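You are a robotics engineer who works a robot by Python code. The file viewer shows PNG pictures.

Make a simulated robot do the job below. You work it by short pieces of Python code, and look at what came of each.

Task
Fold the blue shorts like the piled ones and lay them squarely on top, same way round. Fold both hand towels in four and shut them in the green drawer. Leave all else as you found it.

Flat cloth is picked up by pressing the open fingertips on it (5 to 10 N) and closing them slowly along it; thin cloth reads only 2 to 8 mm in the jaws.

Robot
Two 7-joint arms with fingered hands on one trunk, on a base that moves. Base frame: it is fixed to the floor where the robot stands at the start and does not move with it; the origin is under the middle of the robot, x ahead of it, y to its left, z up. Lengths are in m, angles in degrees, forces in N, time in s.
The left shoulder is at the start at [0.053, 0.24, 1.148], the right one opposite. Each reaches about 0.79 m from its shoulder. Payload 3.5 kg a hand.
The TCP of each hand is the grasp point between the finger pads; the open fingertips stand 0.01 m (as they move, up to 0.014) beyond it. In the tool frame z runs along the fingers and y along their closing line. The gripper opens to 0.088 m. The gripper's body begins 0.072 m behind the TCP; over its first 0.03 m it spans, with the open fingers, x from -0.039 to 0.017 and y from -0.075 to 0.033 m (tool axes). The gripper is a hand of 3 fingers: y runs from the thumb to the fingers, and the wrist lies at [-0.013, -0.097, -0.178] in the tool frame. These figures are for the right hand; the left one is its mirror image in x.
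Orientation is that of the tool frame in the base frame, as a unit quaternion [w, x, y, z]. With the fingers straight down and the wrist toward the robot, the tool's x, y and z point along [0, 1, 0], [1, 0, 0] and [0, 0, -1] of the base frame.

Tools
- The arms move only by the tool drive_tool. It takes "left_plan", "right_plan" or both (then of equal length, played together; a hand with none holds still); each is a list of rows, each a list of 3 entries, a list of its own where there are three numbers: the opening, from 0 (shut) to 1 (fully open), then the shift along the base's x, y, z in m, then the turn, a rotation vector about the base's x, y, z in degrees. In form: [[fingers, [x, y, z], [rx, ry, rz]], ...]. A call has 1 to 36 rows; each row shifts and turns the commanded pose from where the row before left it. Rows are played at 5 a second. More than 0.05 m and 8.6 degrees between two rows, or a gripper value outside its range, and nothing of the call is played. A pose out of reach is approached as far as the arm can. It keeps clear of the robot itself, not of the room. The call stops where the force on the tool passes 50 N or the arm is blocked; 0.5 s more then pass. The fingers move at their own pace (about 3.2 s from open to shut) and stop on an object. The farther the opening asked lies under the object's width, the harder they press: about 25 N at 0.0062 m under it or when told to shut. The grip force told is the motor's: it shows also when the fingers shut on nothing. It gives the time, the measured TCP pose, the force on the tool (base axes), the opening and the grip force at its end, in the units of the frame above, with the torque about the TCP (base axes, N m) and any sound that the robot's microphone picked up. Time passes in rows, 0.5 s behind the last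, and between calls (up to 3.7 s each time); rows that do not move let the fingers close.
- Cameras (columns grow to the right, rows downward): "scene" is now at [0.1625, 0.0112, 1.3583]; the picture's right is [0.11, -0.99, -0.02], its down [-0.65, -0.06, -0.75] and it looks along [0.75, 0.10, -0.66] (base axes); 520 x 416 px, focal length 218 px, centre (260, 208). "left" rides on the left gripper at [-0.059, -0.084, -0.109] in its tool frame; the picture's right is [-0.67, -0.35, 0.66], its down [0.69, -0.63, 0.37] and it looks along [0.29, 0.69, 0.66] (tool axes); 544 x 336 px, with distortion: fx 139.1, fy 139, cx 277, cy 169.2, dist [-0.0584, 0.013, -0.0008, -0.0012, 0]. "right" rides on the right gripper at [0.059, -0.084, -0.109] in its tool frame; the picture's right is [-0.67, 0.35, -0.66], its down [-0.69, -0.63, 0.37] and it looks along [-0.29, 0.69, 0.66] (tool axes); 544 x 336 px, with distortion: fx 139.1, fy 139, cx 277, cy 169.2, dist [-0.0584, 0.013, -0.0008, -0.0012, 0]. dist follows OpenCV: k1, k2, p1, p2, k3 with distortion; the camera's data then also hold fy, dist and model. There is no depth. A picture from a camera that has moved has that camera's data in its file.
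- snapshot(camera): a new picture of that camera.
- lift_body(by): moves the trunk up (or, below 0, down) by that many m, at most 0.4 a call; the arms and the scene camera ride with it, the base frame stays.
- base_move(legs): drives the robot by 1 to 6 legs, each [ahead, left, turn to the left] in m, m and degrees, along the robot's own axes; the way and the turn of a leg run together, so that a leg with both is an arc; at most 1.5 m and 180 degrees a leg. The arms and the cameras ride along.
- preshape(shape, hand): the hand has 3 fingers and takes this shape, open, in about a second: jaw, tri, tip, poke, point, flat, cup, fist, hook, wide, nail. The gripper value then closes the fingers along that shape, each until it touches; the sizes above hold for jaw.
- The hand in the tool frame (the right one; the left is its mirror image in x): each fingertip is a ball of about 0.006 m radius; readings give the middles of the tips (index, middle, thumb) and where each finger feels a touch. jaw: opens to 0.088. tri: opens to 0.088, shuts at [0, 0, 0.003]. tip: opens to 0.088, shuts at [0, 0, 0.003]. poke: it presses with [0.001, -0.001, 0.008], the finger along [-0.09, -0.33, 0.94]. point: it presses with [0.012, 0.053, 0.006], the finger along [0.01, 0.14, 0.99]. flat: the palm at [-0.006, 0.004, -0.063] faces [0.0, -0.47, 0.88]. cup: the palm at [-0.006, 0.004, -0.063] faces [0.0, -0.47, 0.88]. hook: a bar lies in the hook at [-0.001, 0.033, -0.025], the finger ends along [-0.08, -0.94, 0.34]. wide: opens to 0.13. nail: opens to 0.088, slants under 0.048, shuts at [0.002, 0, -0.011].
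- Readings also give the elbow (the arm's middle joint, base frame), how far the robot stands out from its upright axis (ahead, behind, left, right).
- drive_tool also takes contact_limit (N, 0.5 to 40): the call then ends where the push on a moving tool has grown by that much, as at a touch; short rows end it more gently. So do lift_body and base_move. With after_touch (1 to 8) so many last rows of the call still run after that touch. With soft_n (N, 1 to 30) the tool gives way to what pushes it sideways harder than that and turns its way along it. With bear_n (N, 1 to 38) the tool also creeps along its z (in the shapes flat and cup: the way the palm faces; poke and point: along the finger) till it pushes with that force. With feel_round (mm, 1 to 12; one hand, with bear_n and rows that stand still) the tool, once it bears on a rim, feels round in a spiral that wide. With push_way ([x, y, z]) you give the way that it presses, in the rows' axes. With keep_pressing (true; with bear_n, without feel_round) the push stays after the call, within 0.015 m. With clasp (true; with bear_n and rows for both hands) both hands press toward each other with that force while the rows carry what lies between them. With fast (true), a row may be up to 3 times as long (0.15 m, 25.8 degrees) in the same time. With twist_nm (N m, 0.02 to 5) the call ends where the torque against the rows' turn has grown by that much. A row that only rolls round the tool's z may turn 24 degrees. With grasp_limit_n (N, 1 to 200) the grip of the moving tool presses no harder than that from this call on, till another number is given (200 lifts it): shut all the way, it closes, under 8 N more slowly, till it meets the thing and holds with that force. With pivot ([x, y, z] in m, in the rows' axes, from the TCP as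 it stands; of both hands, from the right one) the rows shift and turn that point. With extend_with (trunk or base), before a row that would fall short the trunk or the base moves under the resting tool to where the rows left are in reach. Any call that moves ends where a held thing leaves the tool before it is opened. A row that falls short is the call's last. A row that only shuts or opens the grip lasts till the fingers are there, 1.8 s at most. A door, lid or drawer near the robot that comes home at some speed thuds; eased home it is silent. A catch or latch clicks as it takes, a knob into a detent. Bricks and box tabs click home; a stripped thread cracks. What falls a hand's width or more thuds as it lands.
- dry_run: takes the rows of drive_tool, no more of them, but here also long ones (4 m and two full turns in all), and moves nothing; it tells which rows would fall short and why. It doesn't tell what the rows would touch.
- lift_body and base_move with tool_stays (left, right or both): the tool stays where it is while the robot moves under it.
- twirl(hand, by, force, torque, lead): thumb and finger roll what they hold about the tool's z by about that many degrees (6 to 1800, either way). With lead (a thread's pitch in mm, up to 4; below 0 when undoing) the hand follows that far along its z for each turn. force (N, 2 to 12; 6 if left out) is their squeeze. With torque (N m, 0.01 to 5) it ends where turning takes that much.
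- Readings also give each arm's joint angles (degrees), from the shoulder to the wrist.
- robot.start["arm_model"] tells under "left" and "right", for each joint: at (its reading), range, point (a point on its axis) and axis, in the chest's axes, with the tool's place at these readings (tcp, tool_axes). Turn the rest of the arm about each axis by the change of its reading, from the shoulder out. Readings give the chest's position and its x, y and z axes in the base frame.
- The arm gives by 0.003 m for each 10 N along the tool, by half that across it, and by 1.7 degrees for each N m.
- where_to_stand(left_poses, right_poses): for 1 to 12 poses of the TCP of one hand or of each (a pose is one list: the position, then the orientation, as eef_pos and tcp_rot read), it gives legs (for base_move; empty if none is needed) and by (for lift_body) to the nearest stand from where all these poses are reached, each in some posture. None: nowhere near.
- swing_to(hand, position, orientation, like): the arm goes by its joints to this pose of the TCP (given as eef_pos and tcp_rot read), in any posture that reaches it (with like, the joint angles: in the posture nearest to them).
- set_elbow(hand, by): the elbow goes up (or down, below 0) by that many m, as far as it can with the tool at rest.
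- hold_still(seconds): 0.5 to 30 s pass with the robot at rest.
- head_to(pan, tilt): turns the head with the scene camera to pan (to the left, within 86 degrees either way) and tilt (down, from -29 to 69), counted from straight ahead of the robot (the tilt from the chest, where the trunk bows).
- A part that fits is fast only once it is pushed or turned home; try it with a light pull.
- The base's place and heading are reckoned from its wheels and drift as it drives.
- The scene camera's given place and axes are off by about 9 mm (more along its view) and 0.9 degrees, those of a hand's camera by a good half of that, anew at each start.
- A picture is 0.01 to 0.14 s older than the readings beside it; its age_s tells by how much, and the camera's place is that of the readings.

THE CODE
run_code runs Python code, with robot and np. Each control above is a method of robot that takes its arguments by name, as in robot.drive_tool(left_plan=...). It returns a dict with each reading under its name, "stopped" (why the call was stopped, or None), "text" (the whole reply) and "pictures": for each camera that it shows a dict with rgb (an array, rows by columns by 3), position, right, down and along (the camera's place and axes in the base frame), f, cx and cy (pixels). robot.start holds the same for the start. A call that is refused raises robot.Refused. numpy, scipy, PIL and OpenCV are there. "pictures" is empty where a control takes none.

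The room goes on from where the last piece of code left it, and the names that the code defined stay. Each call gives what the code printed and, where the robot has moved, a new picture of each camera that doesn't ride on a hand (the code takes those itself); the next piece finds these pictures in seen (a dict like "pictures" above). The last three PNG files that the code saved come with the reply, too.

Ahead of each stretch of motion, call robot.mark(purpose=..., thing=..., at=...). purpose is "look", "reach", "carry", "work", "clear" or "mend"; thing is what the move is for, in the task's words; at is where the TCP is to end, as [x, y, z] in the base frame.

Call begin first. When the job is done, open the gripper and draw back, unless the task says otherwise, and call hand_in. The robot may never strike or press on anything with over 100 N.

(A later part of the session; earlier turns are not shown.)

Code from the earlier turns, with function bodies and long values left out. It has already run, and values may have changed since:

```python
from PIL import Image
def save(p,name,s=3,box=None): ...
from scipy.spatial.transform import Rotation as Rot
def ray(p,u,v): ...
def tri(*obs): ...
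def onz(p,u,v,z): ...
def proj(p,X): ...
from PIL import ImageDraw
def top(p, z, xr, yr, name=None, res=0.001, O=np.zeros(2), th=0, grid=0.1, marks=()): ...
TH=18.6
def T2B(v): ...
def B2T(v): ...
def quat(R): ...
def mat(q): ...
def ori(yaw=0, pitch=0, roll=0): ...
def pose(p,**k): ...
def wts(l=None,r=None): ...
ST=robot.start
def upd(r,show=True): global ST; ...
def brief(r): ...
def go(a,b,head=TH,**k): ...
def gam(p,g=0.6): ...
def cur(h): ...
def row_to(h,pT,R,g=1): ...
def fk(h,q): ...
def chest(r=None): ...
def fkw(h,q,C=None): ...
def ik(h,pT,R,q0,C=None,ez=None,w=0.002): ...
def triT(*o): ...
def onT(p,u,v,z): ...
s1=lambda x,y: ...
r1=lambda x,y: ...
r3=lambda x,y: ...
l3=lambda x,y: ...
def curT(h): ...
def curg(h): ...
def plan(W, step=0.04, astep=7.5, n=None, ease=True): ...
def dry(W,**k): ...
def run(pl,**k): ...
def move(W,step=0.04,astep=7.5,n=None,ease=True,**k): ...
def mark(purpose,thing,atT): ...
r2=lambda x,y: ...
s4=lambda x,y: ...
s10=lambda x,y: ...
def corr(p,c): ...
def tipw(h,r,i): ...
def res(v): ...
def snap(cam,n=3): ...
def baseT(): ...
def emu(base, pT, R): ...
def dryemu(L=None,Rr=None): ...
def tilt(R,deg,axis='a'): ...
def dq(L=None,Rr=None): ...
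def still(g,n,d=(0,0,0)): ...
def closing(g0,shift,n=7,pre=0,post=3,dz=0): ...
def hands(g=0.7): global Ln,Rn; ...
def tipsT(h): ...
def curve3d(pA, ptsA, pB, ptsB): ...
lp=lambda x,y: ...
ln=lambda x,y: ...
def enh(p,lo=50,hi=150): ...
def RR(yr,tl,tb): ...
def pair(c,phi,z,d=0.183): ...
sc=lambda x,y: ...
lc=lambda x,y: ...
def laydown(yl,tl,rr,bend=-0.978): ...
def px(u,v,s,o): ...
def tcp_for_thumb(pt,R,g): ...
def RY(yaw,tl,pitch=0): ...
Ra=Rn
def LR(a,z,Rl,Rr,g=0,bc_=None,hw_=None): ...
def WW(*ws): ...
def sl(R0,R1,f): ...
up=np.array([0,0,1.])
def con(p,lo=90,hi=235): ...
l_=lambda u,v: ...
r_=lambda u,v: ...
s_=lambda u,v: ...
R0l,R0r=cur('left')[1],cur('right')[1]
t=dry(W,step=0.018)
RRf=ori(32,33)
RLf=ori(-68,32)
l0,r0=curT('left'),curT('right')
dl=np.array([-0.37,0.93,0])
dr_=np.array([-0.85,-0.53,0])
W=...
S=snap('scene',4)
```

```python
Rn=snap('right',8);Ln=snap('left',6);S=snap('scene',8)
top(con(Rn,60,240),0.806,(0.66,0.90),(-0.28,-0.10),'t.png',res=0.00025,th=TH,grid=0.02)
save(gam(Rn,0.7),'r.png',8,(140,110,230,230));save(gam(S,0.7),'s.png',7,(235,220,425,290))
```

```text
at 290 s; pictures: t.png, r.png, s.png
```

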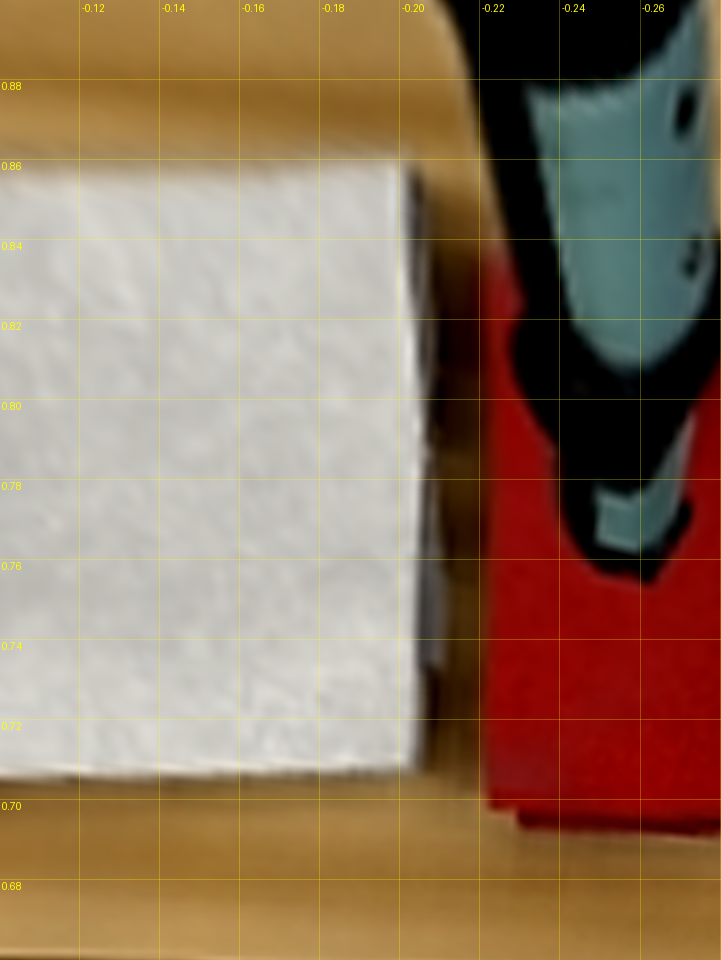

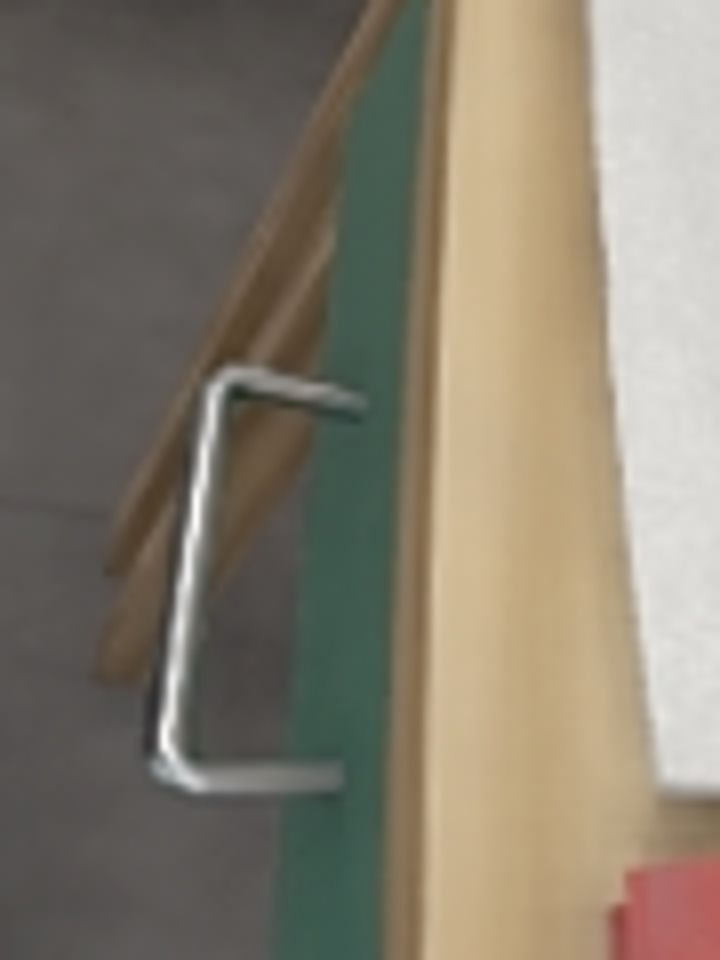

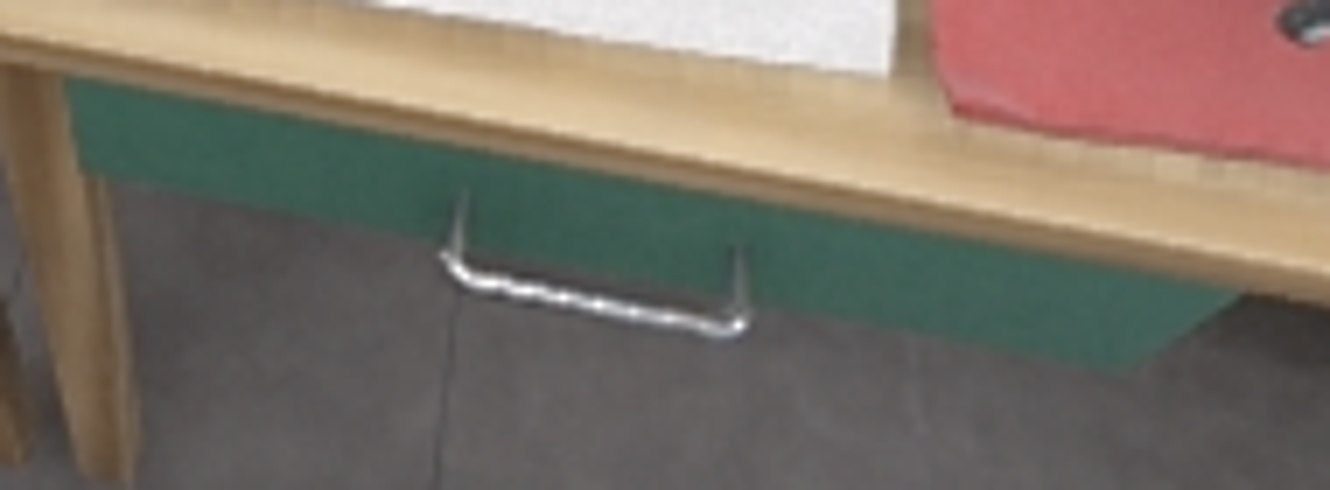

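```python
r_=lambda u,v:(Rn,*px(u,v,8,(140,110)));s_=lambda u,v:(S,*px(u,v,7,(235,220)))
print('post L',triT(r_(365,405),s_(467,190)),'post R',triT(r_(343,777),s_(740,245)))
print('bar L',triT(r_(213,405),s_(472,283)),'bar R',triT(r_(165,745),s_(722,330)))
print('face bottom', [onT(*s_(u,v),0.65) for u,v in ((80,172),(1130,375))],[onT(*s_(u,v),0.66) for u,v in ((80,172),(1130,375))])
print('table edge',onT(*s_(0,35),0.8),onT(*s_(1330,275),0.8))
print('face bottom R cam',onT(*r_(345,110),0.65),onT(*r_(272,950),0.65))
def Ry_(R,deg): return R@Rot.from_euler('y',deg,degrees=True).as_matrix()
for bb in (-0.22,-0.28):
  b3=(0.17,bb,0)
  for pit,rot in ((40,0),(40,30),(40,-30),(55,30),(55,-30)):
    R=Ry_(ori(0,pit),rot)
    print(bb,pit,rot,B2T(R[:,2]).round(2),dq([(b3,[0.62,-0.09,0.71],R),(b3,[0.50,-0.09,0.71],R),(b3,[0.39,-0.09,0.71],R)]))
```

```text
post L (array([ 0.6693, -0.0543,  0.7203]), [0.0001, 0.0001]) post R (array([ 0.6661, -0.1716,  0.7179]), [0.001, 0.001])
bar L (array([ 0.6308, -0.0601,  0.7134]), [0.0013, 0.0013]) bar R (array([ 0.6267, -0.1632,  0.7178]), [0.0015, 0.0015])
face bottom [array([0.6807, 0.1289, 0.65  ]), array([ 0.6654, -0.3612,  0.65  ])] [array([0.6761, 0.1271, 0.66  ]), array([ 0.661 , -0.3559,  0.66  ])]
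table edge [0.6656 0.1479 0.8   ] [ 0.6502 -0.3594  0.8   ]
face bottom R cam [0.6773 0.1423 0.65  ] [ 0.6681 -0.2006  0.65  ]
-0.22 40 0 [ 0.64 -0.   -0.77] l r1, 2, 3 robot's body 0.004
-0.22 40 30 [ 0.56  0.5  -0.66] l r2, 3 robot's body 0.059
-0.22 40 -30 [ 0.56 -0.5  -0.66] l r3 robot's body 0.082
-0.22 55 30 [ 0.71  0.5  -0.5 ] l r1, 2, 3 robot's body 0.021
-0.22 55 -30 [ 0.71 -0.5  -0.5 ] l r2, 3 robot's body 0.016
-0.28 40 0 [ 0.64 -0.   -0.77] l r3 robot's body 0.089
-0.28 40 30 [ 0.56  0.5  -0.66] l r2, 3 robot's body 0.028
-0.28 40 -30 [ 0.56 -0.5  -0.66] ok
-0.28 55 30 [ 0.71  0.5  -0.5 ] l r2, 3 robot's body 0.106
-0.28 55 -30 [ 0.71 -0.5  -0.5 ] ok
at 290 s; pictures: scene
```

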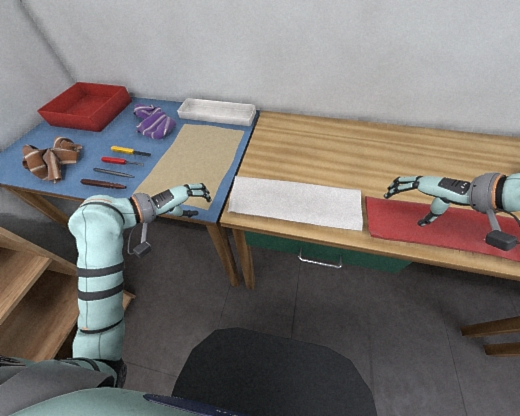

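```python
mark('reach','green drawer',curT('left'))
upd(robot.set_elbow(hand='left',by=0.16),False);upd(robot.set_elbow(hand='right',by=-0.22))
for ba,bb in ((0.17,-0.22),(0.17,-0.26),(0.17,-0.30),(0.14,-0.26)):
  b3=(ba,bb,0)
  for pit,rot in ((40,-15),(40,-30),(55,-30),(55,-40)):
    R=Ry_(ori(0,pit),rot)
    print(ba,bb,pit,rot,dq([(b3,[0.63,-0.09,0.715],R),(b3,[0.51,-0.087,0.715],R),(b3,[0.40,-0.083,0.715],R)]))
```

```text
t 294.2 stopped None
left T [0.6403 0.2158 0.9099] F [0.3 0.6 0.4] open 0.0352 grip 0.1 elb [0.271 0.497 1.02 ] q [-1.6, 66.1, -9.1, 129.0, 71.5, -25.1, 0.8]
right T [ 0.6796 -0.2403  0.9598] F [0.4 1.9 0.8] open 0.0727 grip 0.1 elb [ 0.406 -0.525  1.221] q [84.1, 91.7, -89.1, 122.6, -90.5, 25.2, 168.7]
   right hand out of reach, approached as far as the arm can : row 1
0.17 -0.22 40 -15 l r3 robot's body 0.075
0.17 -0.22 40 -30 ok
0.17 -0.22 55 -30 l r2, 3 robot's body 0.005
0.17 -0.22 55 -40 l r3 robot's body 0.111
0.17 -0.26 40 -15 ok
0.17 -0.26 40 -30 ok
0.17 -0.26 55 -30 ok
0.17 -0.26 55 -40 ok
0.17 -0.3 40 -15 ok
0.17 -0.3 40 -30 ok
0.17 -0.3 55 -30 ok
0.17 -0.3 55 -40 ok
0.14 -0.26 40 -15 ok
0.14 -0.26 40 -30 ok
0.14 -0.26 55 -30 ok
0.14 -0.26 55 -40 ok
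at 294 s; pictures: scene
```

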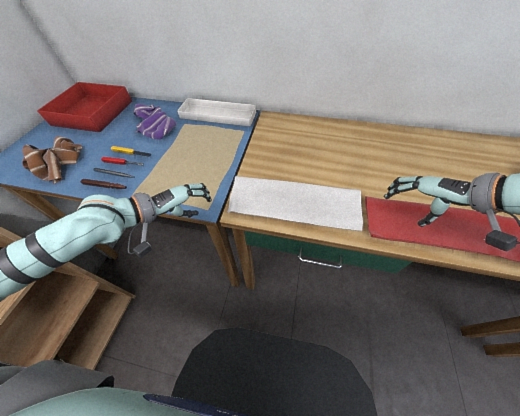

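```python
x,y,hd=ST['robot x, y, heading'];bnow=B2T([x,y]);print(bnow,hd)
qR=np.array([28.6,62.4,-13.2,131.7,72.7,-78.5,52.0]);qL=np.array([43.1,82.1,-36.0,124.8,77.3,-47.7,38.5])
for ba,bb in ((0.17,-0.26),(0.19,-0.26)):
  sh=np.array([bnow[0]-ba,bnow[1]-bb,0])
  for dz in (0,0.08):
    print('base',ba,bb,'trunk',-dz)
    for h,q,seq in (('right',qR,[([0.763,-0.427,0.815],ori(90)),([0.70,-0.40,1.06],ori(90)),([0.56,-0.31,0.89],ori(90)),([0.56,-0.14,0.70],ori(90,-20))]),('left',qL,[([0.78,-0.01,0.815],ori(-90)),([0.70,0.0,1.06],ori(-90)),([0.56,0.08,0.89],ori(-90)),([0.56,-0.09,0.70],ori(-90,-20))])):
        for p,R in seq:
            q,e,ea,pts=ik(h,np.array(p)+sh+[0,0,dz],R,q);print(' ',h,p,q.round(0),round(e,4),round(ea,1),(pts[3]-sh-[0,0,dz]).round(2))
```

```text
[ 0.21849245 -0.0185596 ] 19.1
base 0.17 -0.26 trunk 0
  right [0.763, -0.427, 0.815] [  59.   22.  -13.   45.  100. -105.  -47.] 0.0 0.0 [ 0.49 -0.55  1.  ]
  right [0.7, -0.4, 1.06] [  71.   45.  -28.   82.  135. -116.   -3.] 0.0 0.0 [ 0.5  -0.64  1.1 ]
  right [0.56, -0.31, 0.89] [  42.   34.  -33.  116.  102. -101.    5.] 0.0 0.0 [ 0.42 -0.62  0.95]
  right [0.56, -0.14, 0.7] [ 53.  -3. -58.  62.  68. -84.  -2.] 0.0 0.0 [ 0.44 -0.42  0.94]
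  left [0.78, -0.01, 0.815] [  70.   28.  -20.   18.  109. -103.  -68.] 0.0002 0.1 [0.52 0.04 1.06]
  left [0.7, 0.0, 1.06] [  70.   61.  -34.   77.  148. -115.  -19.] 0.0 0.0 [0.46 0.18 1.14]
  left [0.56, 0.08, 0.89] [ 19.  72. -11. 104. 136. -96. -40.] 0.0 0.0 [0.3  0.26 1.06]
  left [0.56, -0.09, 0.7] [ 28.  35. -39.  98.  81. -95. -18.] 0.0 0.0 [0.36 0.13 0.92]
base 0.17 -0.26 trunk -0.08
  right [0.763, -0.427, 0.815] [  62.   27.  -14.   56.  110. -115.  -32.] 0.0 0.0 [ 0.5  -0.57  0.94]
  right [0.7, -0.4, 1.06] [  82.   46.  -28.   76.  145. -124.    4.] 0.0 0.0 [ 0.51 -0.62  1.07]
  right [0.56, -0.31, 0.89] [  52.   36.  -29.  119.  114. -108.   17.] 0.0 0.0 [ 0.46 -0.62  0.92]
  right [0.56, -0.14, 0.7] [ 59.   1. -57.  75.  78. -98.  11.] 0.0 0.0 [ 0.46 -0.44  0.88]
  left [0.78, -0.01, 0.815] [  68.   37.  -27.   39.  123. -111.  -48.] 0.0 0.0 [0.51 0.09 0.99]
  left [0.7, 0.0, 1.06] [  83.   63.  -37.   71.  158. -124.  -12.] 0.0 0.0 [0.47 0.17 1.11]
  left [0.56, 0.08, 0.89] [ 28.  87. -17. 107. 149. -92. -41.] 0.0 0.0 [0.3  0.27 1.06]
  left [0.56, -0.09, 0.7] [ 38.  47. -45. 110.  93. -97.  -5.] 0.0 0.0 [0.39 0.16 0.89]
base 0.19 -0.26 trunk 0
  right [0.763, -0.427, 0.815] [  54.   25.  -15.   56.  103. -106.  -42.] 0.0 0.0 [ 0.49 -0.57  0.98]
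  right [0.7, -0.4, 1.06] [  69.   47.  -27.   88.  136. -114.   -1.] 0.0 0.0 [ 0.51 -0.65  1.1 ]
  right [0.56, -0.31, 0.89] [  41.   35.  -34.  120.  101. -100.    8.] 0.0 0.0 [ 0.44 -0.63  0.95]
  right [0.56, -0.14, 0.7] [ 51.  -2. -60.  67.  67. -86.   2.] 0.0 0.0 [ 0.45 -0.43  0.93]
  left [0.78, -0.01, 0.815] [  61.   34.  -28.   40.  118. -102.  -57.] 0.0 0.0 [0.51 0.09 1.03]
  left [0.7, 0.0, 1.06] [  68.   65.  -34.   83.  149. -112.  -19.] 0.0 0.0 [0.46 0.2  1.14]
  left [0.56, 0.08, 0.89] [ 15.  77. -11. 108. 137. -90. -44.] 0.0 0.0 [0.3  0.27 1.08]
  left [0.56, -0.09, 0.7] [ 26.  37. -41. 103.  80. -94. -16.] 0.0 0.0 [0.36 0.14 0.92]
base 0.19 -0.26 trunk -0.08
  right [0.763, -0.427, 0.815] [  58.   30.  -16.   65.  113. -115.  -28.] 0.0 0.0 [ 0.5  -0.59  0.93]
  right [0.7, -0.4, 1.06] [  80.   49.  -28.   83.  145. -122.    6.] 0.0 0.0 [ 0.53 -0.64  1.07]
  right [0.56, -0.31, 0.89] [  51.   38.  -30.  123.  113. -107.   20.] 0.0 0.0 [ 0.48 -0.63  0.92]
  right [0.56, -0.14, 0.7] [ 57.   2. -59.  80.  78. -99.  15.] 0.0 0.0 [ 0.48 -0.44  0.88]
  left [0.78, -0.01, 0.815] [  64.   42.  -30.   52.  126. -108.  -43.] 0.0 0.0 [0.51 0.12 0.98]
  left [0.7, 0.0, 1.06] [  80.   67.  -38.   77.  159. -120.  -11.] 0.0 0.0 [0.47 0.19 1.11]
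  left [0.56, 0.08, 0.89] [ 44. 102. -45. 112. 156. -75. -57.] 0.0 0.0 [0.31 0.27 1.13]
  left [0.56, -0.09, 0.7] [ 48.  56. -61. 115.  91. -80.  -3.] 0.0 0.0 [0.43 0.19 0.95]
at 294 s; pictures: none, as the robot has not moved
```

```python
Rn=snap('right',3);Ln=snap('left',3)
def overlay(p,bs,name,s=2.5):
    im=Image.fromarray(gam(p,0.55)['rgb']);im=im.resize((int(im.width*s),int(im.height*s)),Image.BICUBIC);d=ImageDraw.Draw(im)
    for z,c in ((0.3,'cyan'),(0.72,'yellow')):
        for r in (0.15,0.2,0.25):
            t=np.radians(np.arange(-90,91,5));X=np.array([T2B([bs[0]+r*np.cos(k),bs[1]+r*np.sin(k),z]) for k in t]);uv=proj(p,X)
            Xc=X-np.array(p['position']);ang=np.degrees(np.arccos(Xc@np.array(p['along'])/np.linalg.norm(Xc,axis=1)))
            for (u,v,w),an in zip(uv,ang):
                if w>0 and an<72: d.ellipse([u*s-1.5,v*s-1.5,u*s+1.5,v*s+1.5],fill=c)
    im.save(name)
overlay(Rn,bnow,'r.png');overlay(Ra,(0.38,-0.251),'l.png');overlay(snap('scene',2),bnow,'s.png',2)
```

```text
at 294 s; pictures: r.png, l.png, s.png
```

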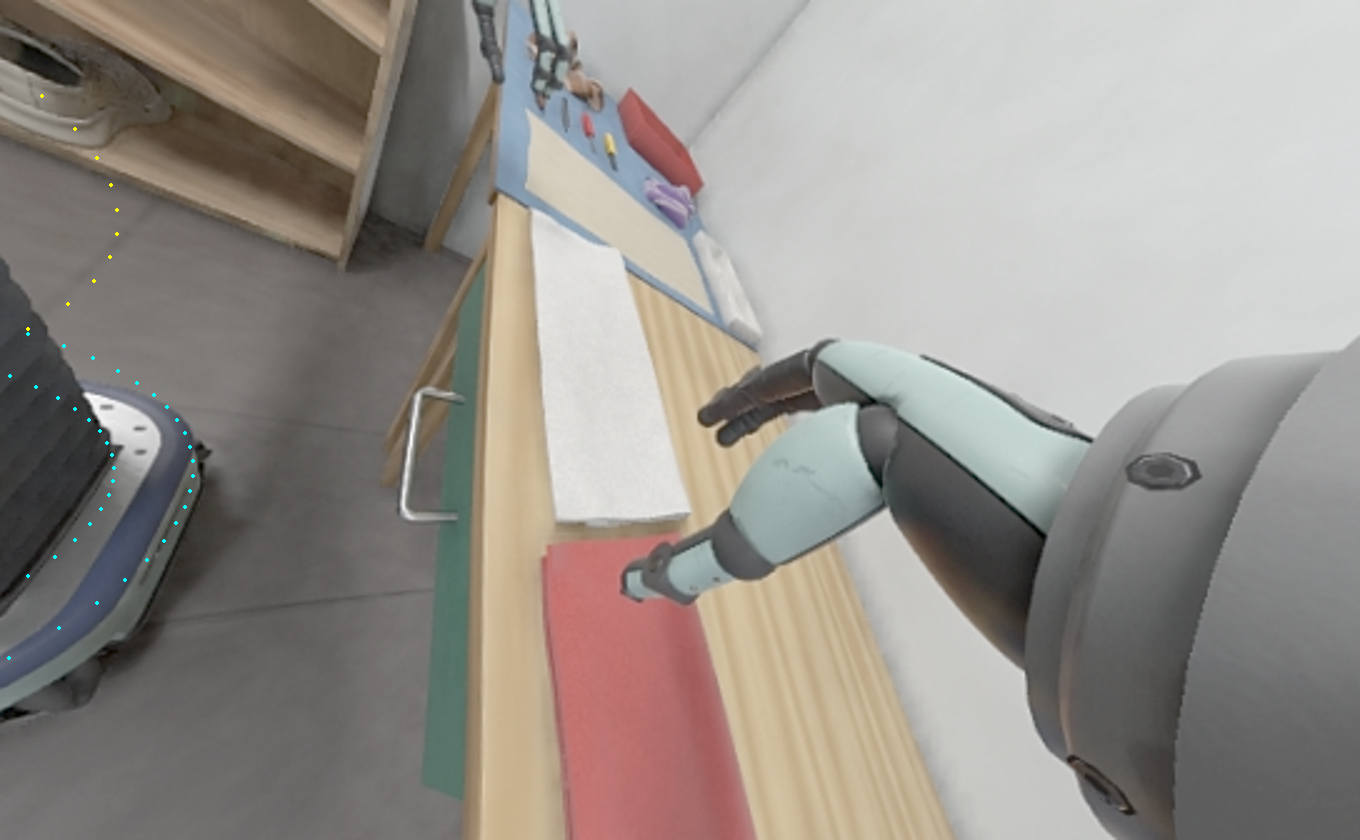

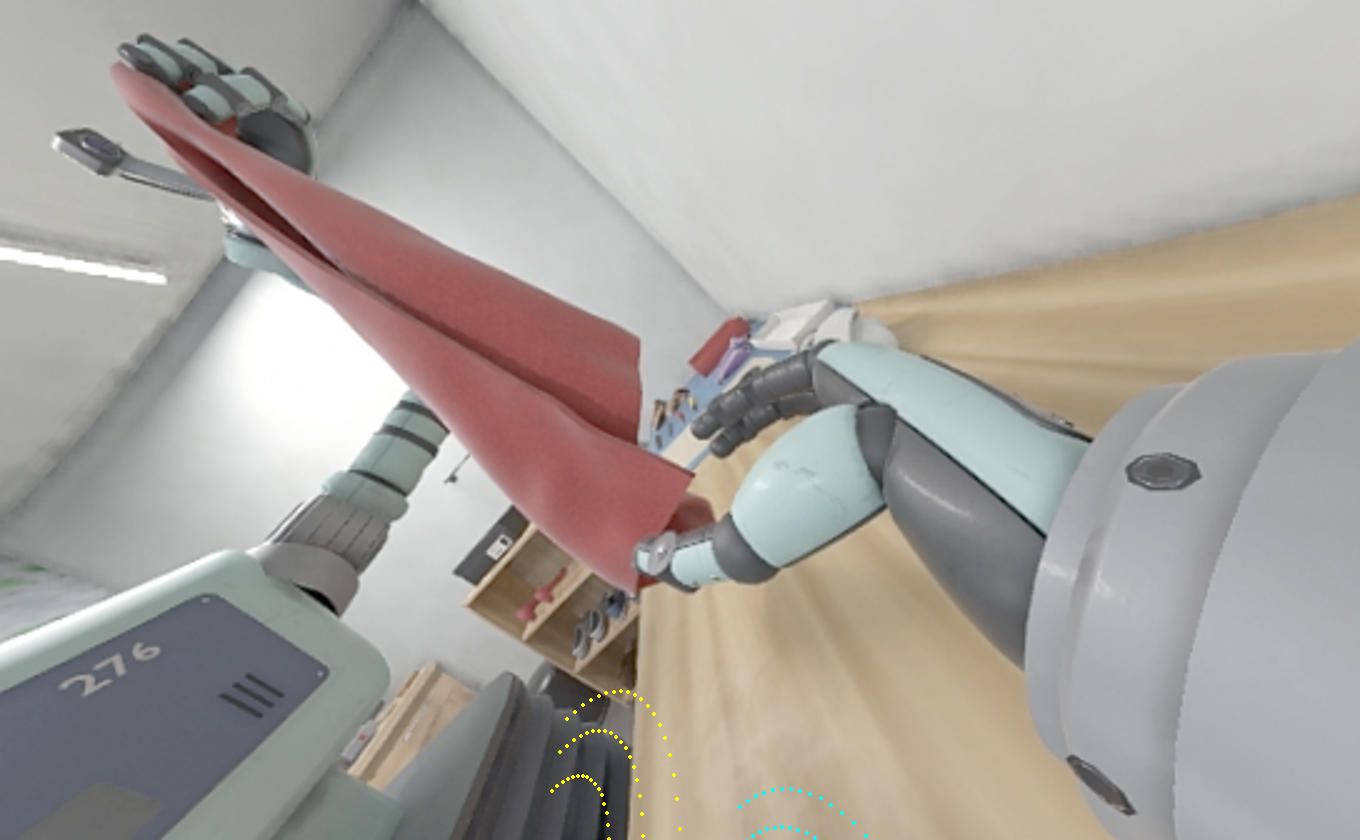

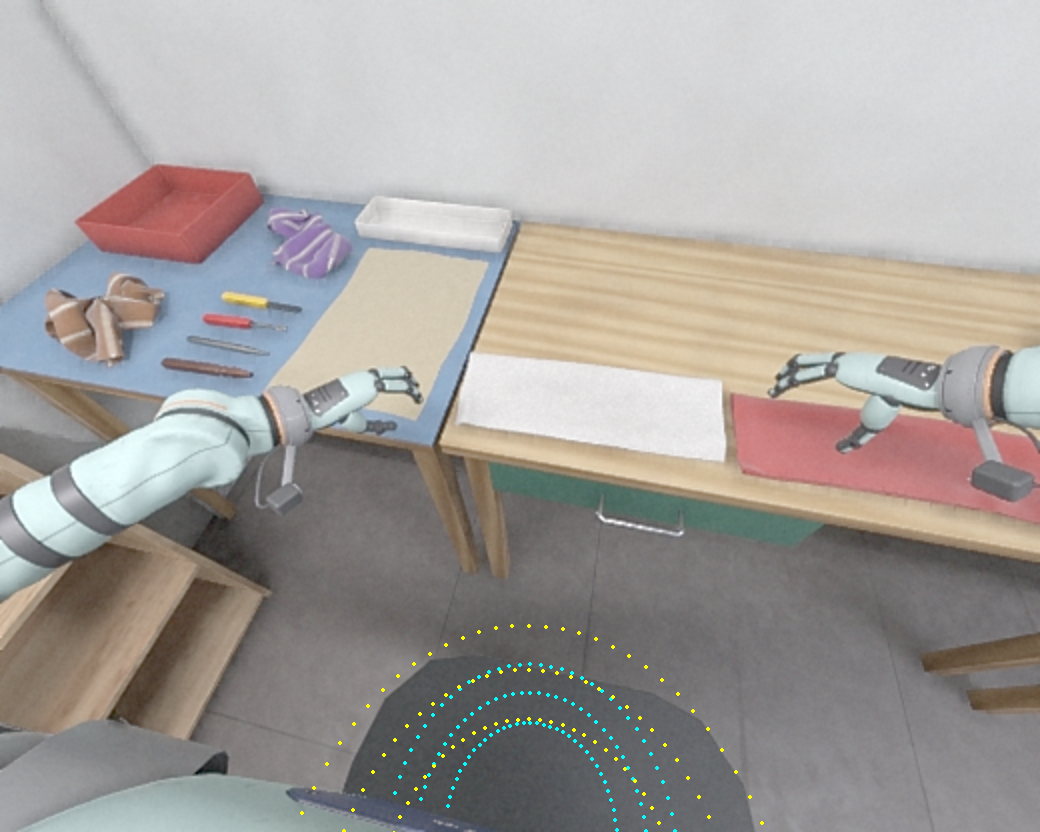

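```python
mark('reach','green drawer',[0.59,-0.04,0.91])
go(0.17,-0.26,TH-1.5)
S=snap('scene',6);Ln=snap('left',5);Rn=snap('right',5)
save(gam(S,0.8),'s.png',2.5);save(gam(Ln,0.7),'l.png',2.5);save(gam(Rn,0.7),'r.png',2.5)
```

```text
t 296.6 stopped None
left T [ 0.5968 -0.0385  0.9102] F [ 0.9  0.5 -1.1] open 0.0352 grip 0.0 elb [0.238 0.255 1.019] q [-1.6, 65.9, -9.0, 129.2, 71.1, -25.6, 1.3]
right T [ 0.621  -0.4947  0.9599] F [-0.3  0.8  0.8] open 0.0727 grip 0.1 elb [ 0.338 -0.77   1.221] q [84.2, 91.7, -89.2, 122.6, -90.4, 25.0, 168.6]
base [ 0.168 -0.256] 16.8 [0.51, 0.25, 0.59, 0.58]
at 297 s; pictures: scene, s.png, l.png, r.png
```

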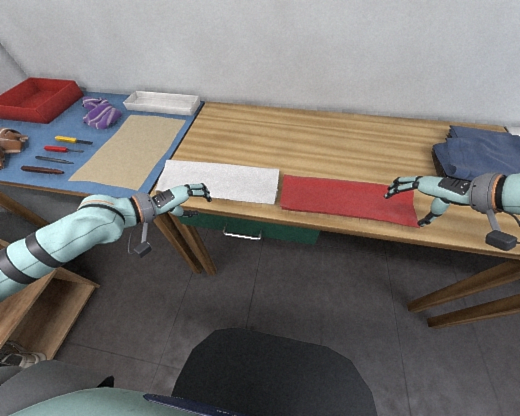

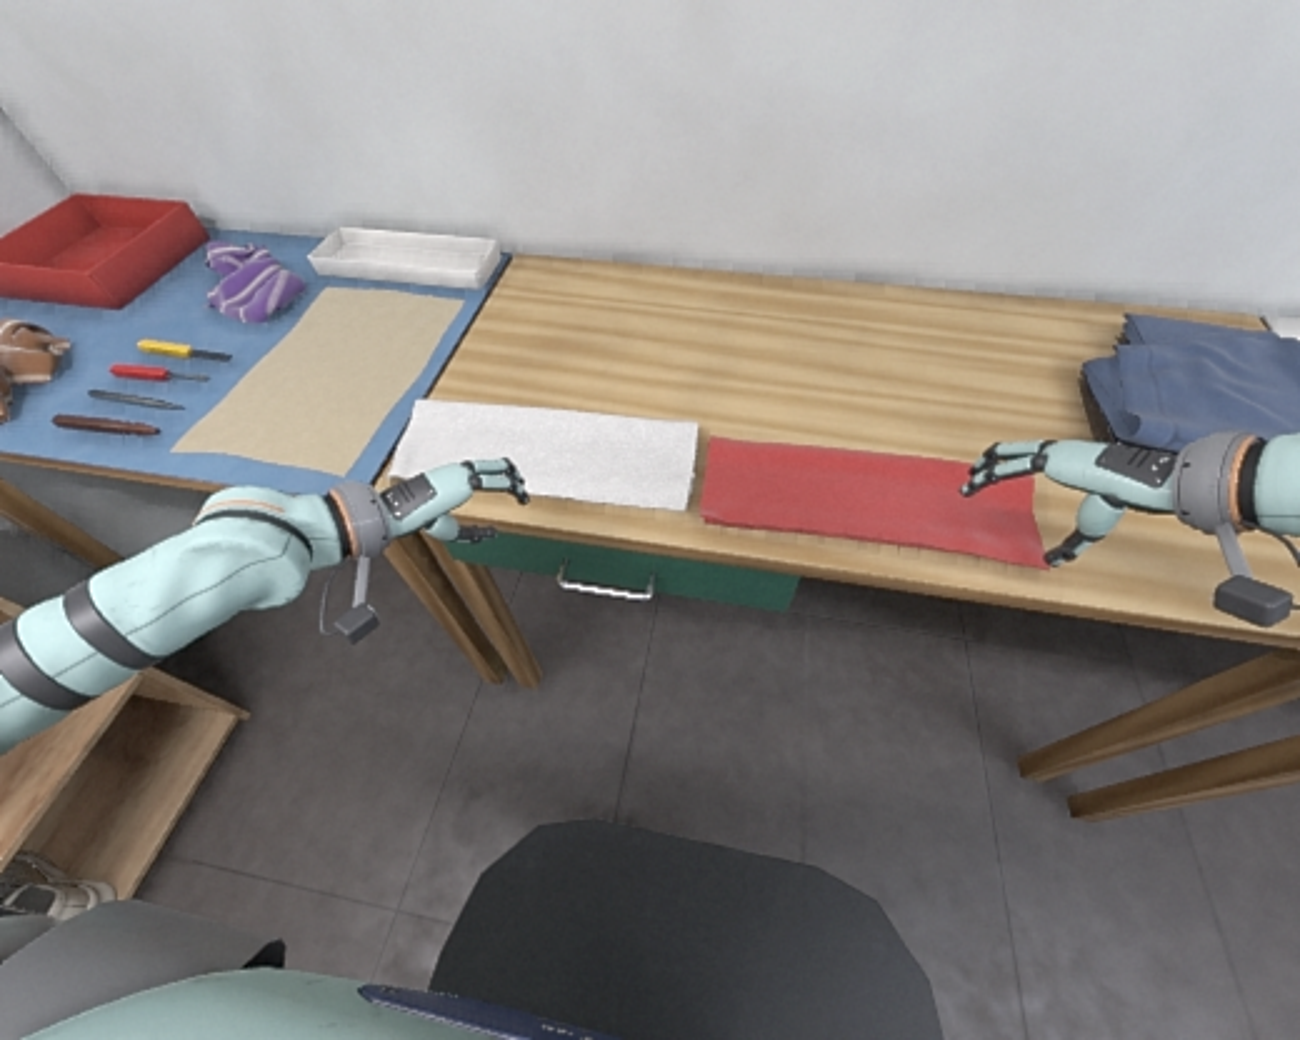

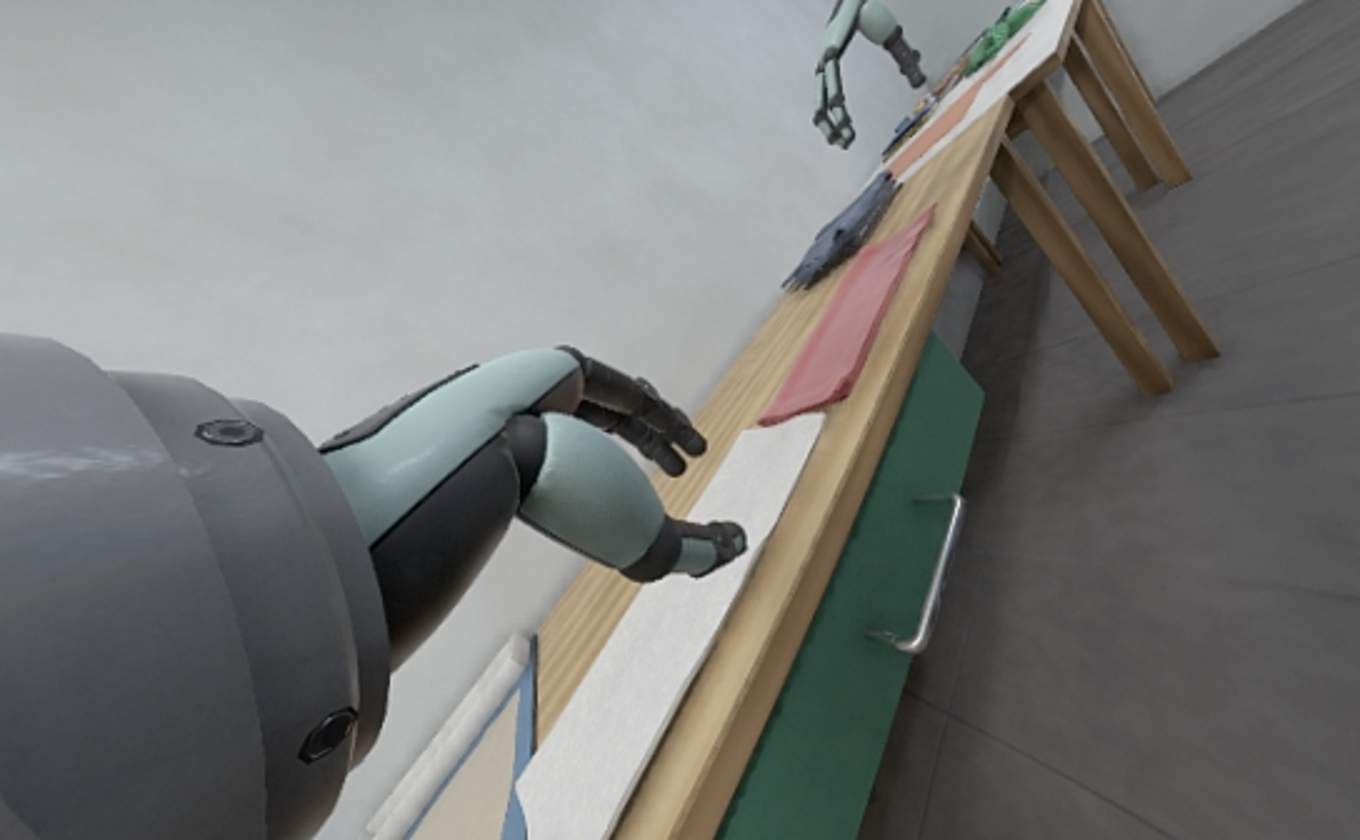

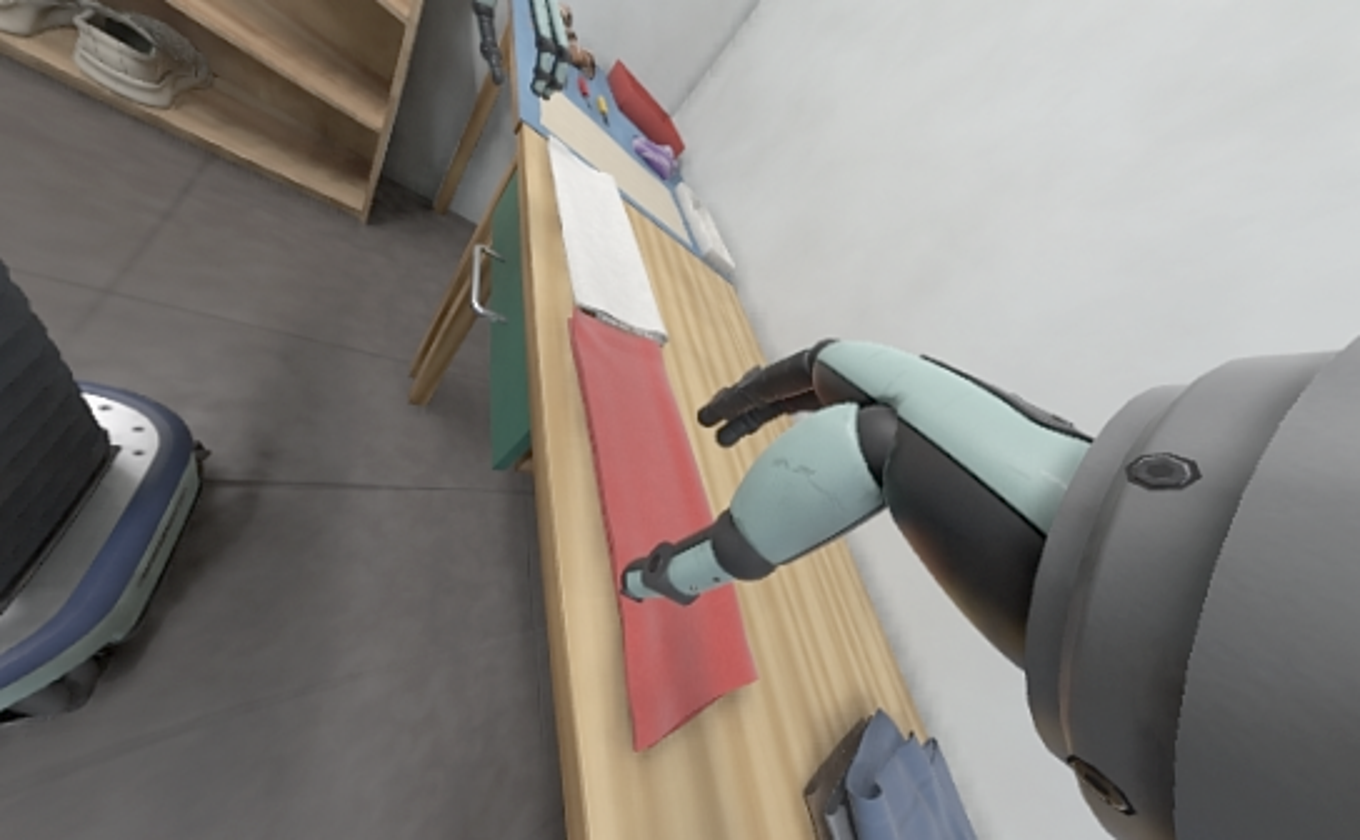

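```python
q_=lambda p,u,v:(p,*px(u,v,2.5,(0,0)))
print('post L',triT(q_(Ln,867,633),q_(Rn,503,259),q_(S,565,563)))
print('post R',triT(q_(Ln,915,498),q_(Rn,503,319),q_(S,654,576)))
print('bar L',triT(q_(Ln,920,643),q_(Rn,477,251),q_(S,565,586)))
print('bar R',triT(q_(Ln,959,503),q_(Rn,477,306),q_(S,646,597)))
print('face BR',triT(q_(Ln,984,394),q_(Rn,493,468),q_(S,787,612)))
print('edge',onT(*q_(S,520,522),0.8),onT(*q_(S,900,580),0.8),onT(*q_(S,1290,640),0.8))
top(gam(S,0.8),0.806,(0.6,0.92),(-0.7,0.25),'t.png',res=0.0006,th=TH,grid=0.05)
top(gam(Rn,0.8),0.806,(0.62,0.88),(-0.68,-0.18),'r.png',res=0.0005,th=TH,grid=0.05)
```

```text
post L (array([ 0.6666, -0.0571,  0.7167]), [0.0036, 0.0014, 0.0038])
post R (array([ 0.662 , -0.1767,  0.7181]), [0.0036, 0.0008, 0.0029])
bar L (array([ 0.6326, -0.0639,  0.7142]), [0.0013, 0.0011, 0.0024])
bar R (array([ 0.6294, -0.1713,  0.7178]), [0.0002, 0.0021, 0.0022])
face BR (array([ 0.6613, -0.3566,  0.6654]), [0.0021, 0.001, 0.0029])
edge [ 0.6645 -0.0117  0.8   ] [ 0.6458 -0.4584  0.8   ] [ 0.6292 -0.8413  0.8   ]
at 297 s; pictures: t.png, r.png
```

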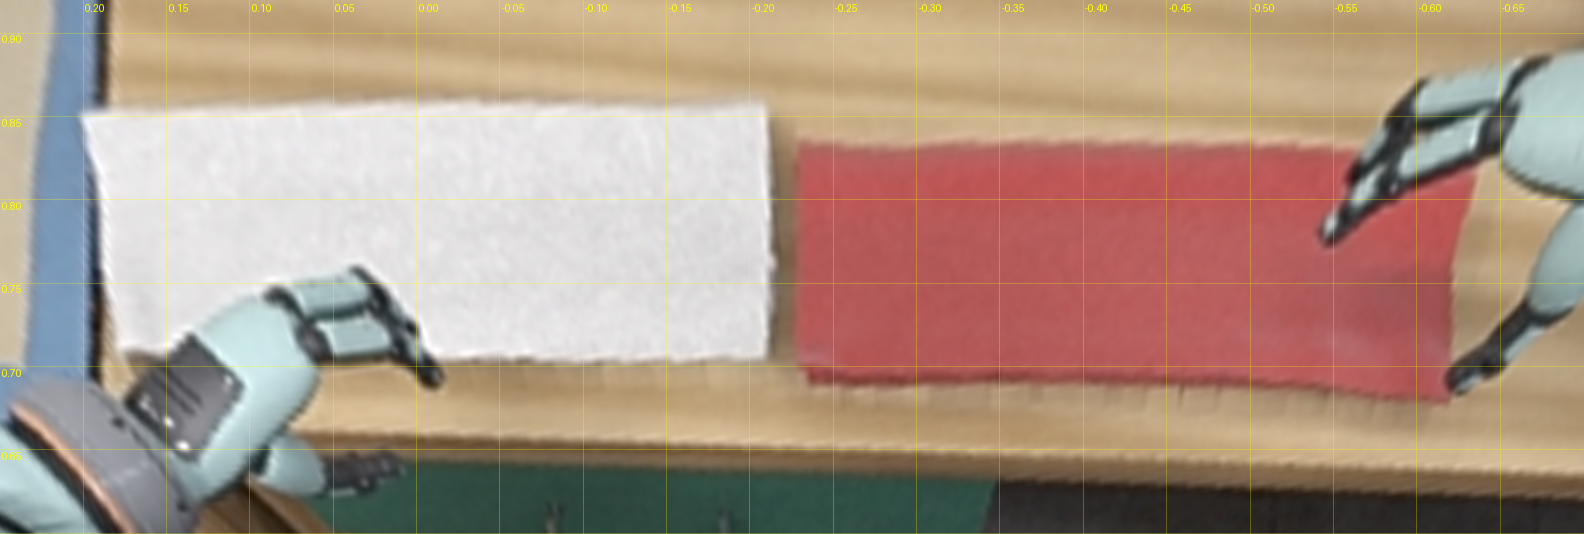

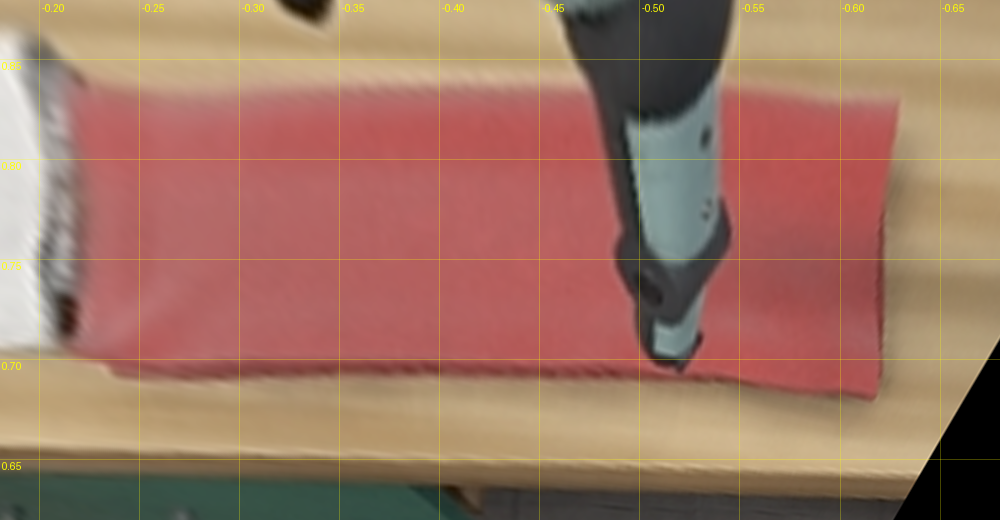

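```python
Rh=Ry_(ori(-2.4,42),-22);zh=B2T(Rh[:,2]);Hb=np.array([0.631,-0.10,0.7155]);Pg=Hb+0.005*zh
pdir=np.array([-1,0.042,0]);pdir/=np.linalg.norm(pdir)
W={'left':[([0.575,-0.06,0.81],sl(cur('left')[1],Rh,0.7),0.34),(Hb-0.03*zh,Rh,0.30)]}
t=dry({'left':W['left']+[(Pg,Rh,0.3),(Pg+0.225*pdir,Rh,0.3)]})
if t.startswith('every'):
    mark('reach','green drawer',Pg);move(W,step=0.03)
    L0=Ln;Ln=snap('left',4);print(tipsT('left'))
    im=Image.fromarray(gam(Ln,0.6)['rgb']).crop((200,80,420,300)).resize((1100,1100),Image.BICUBIC);d=ImageDraw.Draw(im)
    for bb in np.arange(-0.17,-0.06,0.01):
        u,v,_=proj(Ln,T2B([0.631+0.035*(bb+0.10),bb,0.7155]))[0];u=(u+0.5-200)*5;v=(v+0.5-80)*5;d.ellipse([u-3,v-3,u+3,v+3],fill='red')
    im.save('l.png')
```

```text
21 rows: every row is in reach
t 298.6 stopped None
left T [ 0.6124 -0.0883  0.7357] F [ 0.1  0.9 -0.8] open 0.0269 grip 0.0 elb [0.174 0.088 0.87 ] q [-7.6, 21.9, -18.0, 101.3, 40.3, 2.0, -8.9]
right T [ 0.6208 -0.4949  0.96  ] F [ 0.1 -0.   0.2] open 0.0727 grip 0.0 elb [ 0.338 -0.77   1.222] q [84.3, 91.7, -89.2, 122.6, -90.4, 25.1, 168.6]
   left joints allow a turn about the tool's z of : [170.0, -20.0]
[array([ 0.6272737 , -0.09498388,  0.74758164]), array([ 0.63090409, -0.08227739,  0.74322899]), array([ 0.59878831, -0.08759498,  0.72050016])]
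at 299 s; pictures: scene, l.png
```

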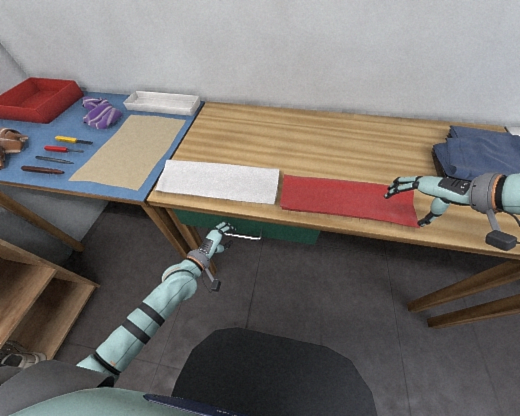

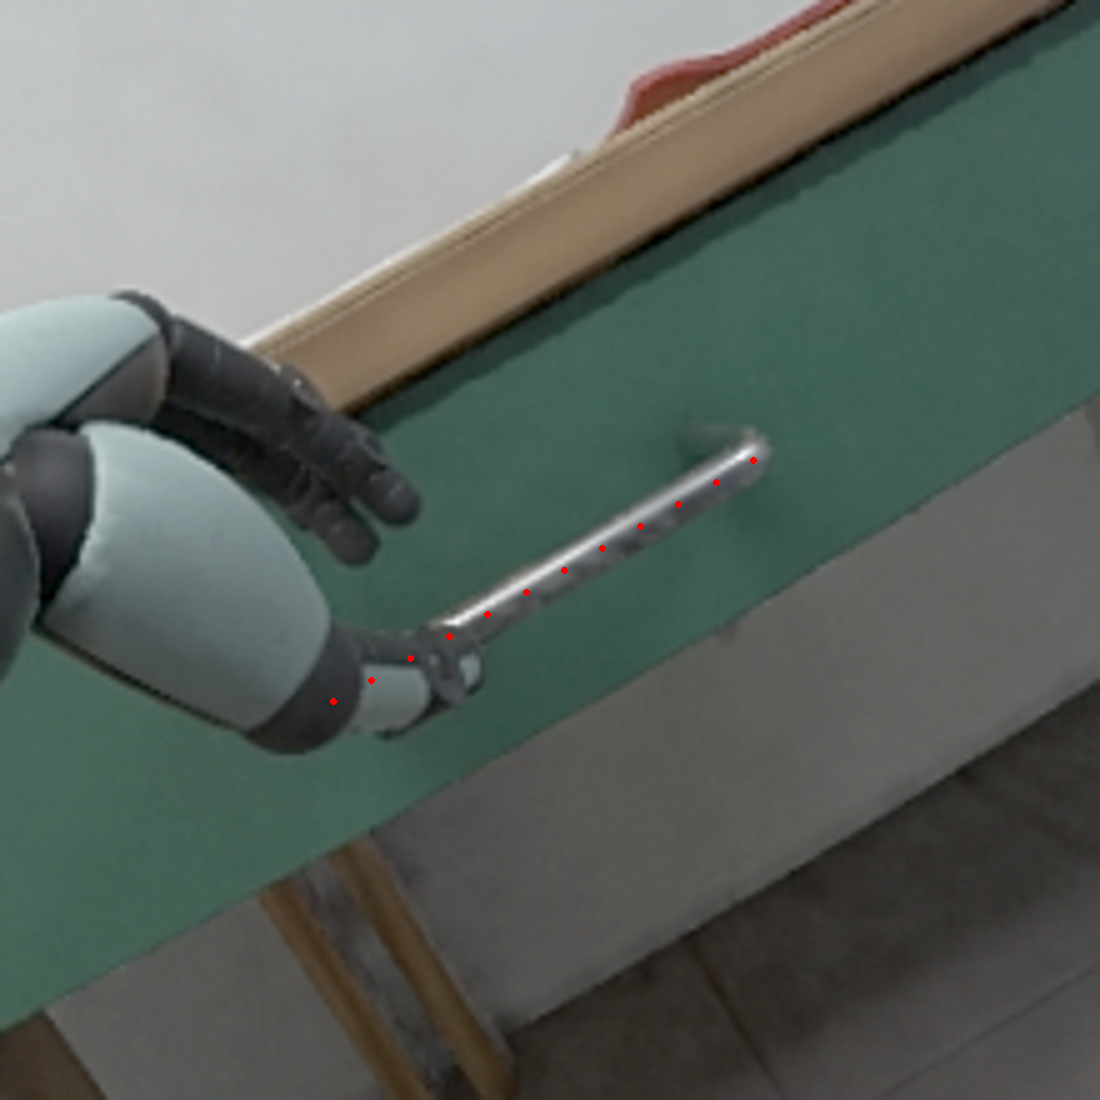

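```python
Pg=Hb+0.005*zh+[0,0,0.0015]
pl=plan({'left':[(Pg,Rh,0.30)]},step=0.012);pl['left_plan']+=closing(0.30,[0,0,0],n=4,post=3)
r=run(pl);print(tipsT('left'),r.get('left_touch'))
if not r['stopped'] and r['left_opening']>0.003:
    mark('work','green drawer',Pg+0.22*pdir)
    r=move({'left':[(curT('left')+0.22*pdir,None,0)]},step=0.016,soft_n=8)
    print(r['text'][:600])
S=snap('scene',4);save(gam(S,0.7),'s.png',4,(120,140,440,380))
```

```text
t 301.9 stopped None
left T [ 0.6341 -0.1013  0.7096] F [ -3.    1.3 -12.1] open 0.0067 grip 25.1 elb [0.203 0.08  0.863] q [-2.1, 20.9, -21.4, 92.3, 38.5, 8.0, -9.8]
right T [ 0.6215 -0.4943  0.96  ] F [ 0.2 -0.1 -0.3] open 0.0727 grip 0.1 elb [ 0.337 -0.771  1.222] q [84.3, 91.9, -89.2, 122.8, -90.5, 25.1, 168.7]
   left_mean force : [-1.74, -0.51, -6.22]
   left_touch : [[-0.006, 0.0004, -0.0034], None, [-0.0008, -0.0056, -0.0067]]
   right_mean force : [-0.21, -0.08, -0.05]
   left joints allow a turn about the tool's z of : [180.0, -20.0]
[array([ 0.63506517, -0.1048773 ,  0.71119827]), array([ 0.6357712 , -0.09163841,  0.70953591]), array([ 0.62976271, -0.10176075,  0.70512612])] [[-0.006, 0.0004, -0.0034], None, [-0.0008, -0.0056, -0.0067]]
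t 305.5 stopped None
left T [ 0.4197 -0.0941  0.7042] F [13.6 -3.1 -1.7] open 0.0 grip 25.3 elb [0.053 0.114 0.933] q [-31.3, 29.6, -31.8, 105.0, 22.4, 35.7, -16.2]
right T [ 0.6217 -0.4953  0.9592] F [ 0.8  0.3 -0.5] open 0.0727 grip 0.1 elb [ 0.338 -0.77   1.222] q [84.2, 91.8, -89.2, 122.6, -90.4, 25.0, 168.6]
   left_touch : [[-0.0057, 0.0091, -0.0042], [0.0101, 0.0085, -0.0106], [-0.0018, 0.0017, -0.0064]]
   left joints allow a turn about the tool's z of : [280.0, -50.0]
t: 305.5
left_eef_pos: [0.4278, 0.0447, 0.7042]
left_tcp_rot: [0.367, 0.602, 0.683, 0.192]
left_force: [13.9, 1.4, -1.7]
left_wrist_torque: [0.07, -0.03, -0.38]
left_opening: 0.0
left_grip_force: 25.3
left_shape: jaw
left_fingertips: [[-0.0053, 0.007, 0.0041], [0.0096, -0.0024, -0.0008], [-0.0023, 0.001, -0.0003]]
left_touch: [[-0.0057, 0.0091, -0.0042], [0.0101, 0.0085, -0.0106], [-0.0018, 0.0017, -0.0064]]
left_joint angles: [-31.3, 29.6, -31.8, 105.0, 22.4, 35.7, -16.2]
left_elbow: [0.014, 0.125, 0.933]
right_eef_pos: [0.7472, -0.2711, 0.9592]
right_tcp_rot: [0.017, 0.2, 0.976, 0.088]
right
at 306 s; pictures: scene, s.png
```

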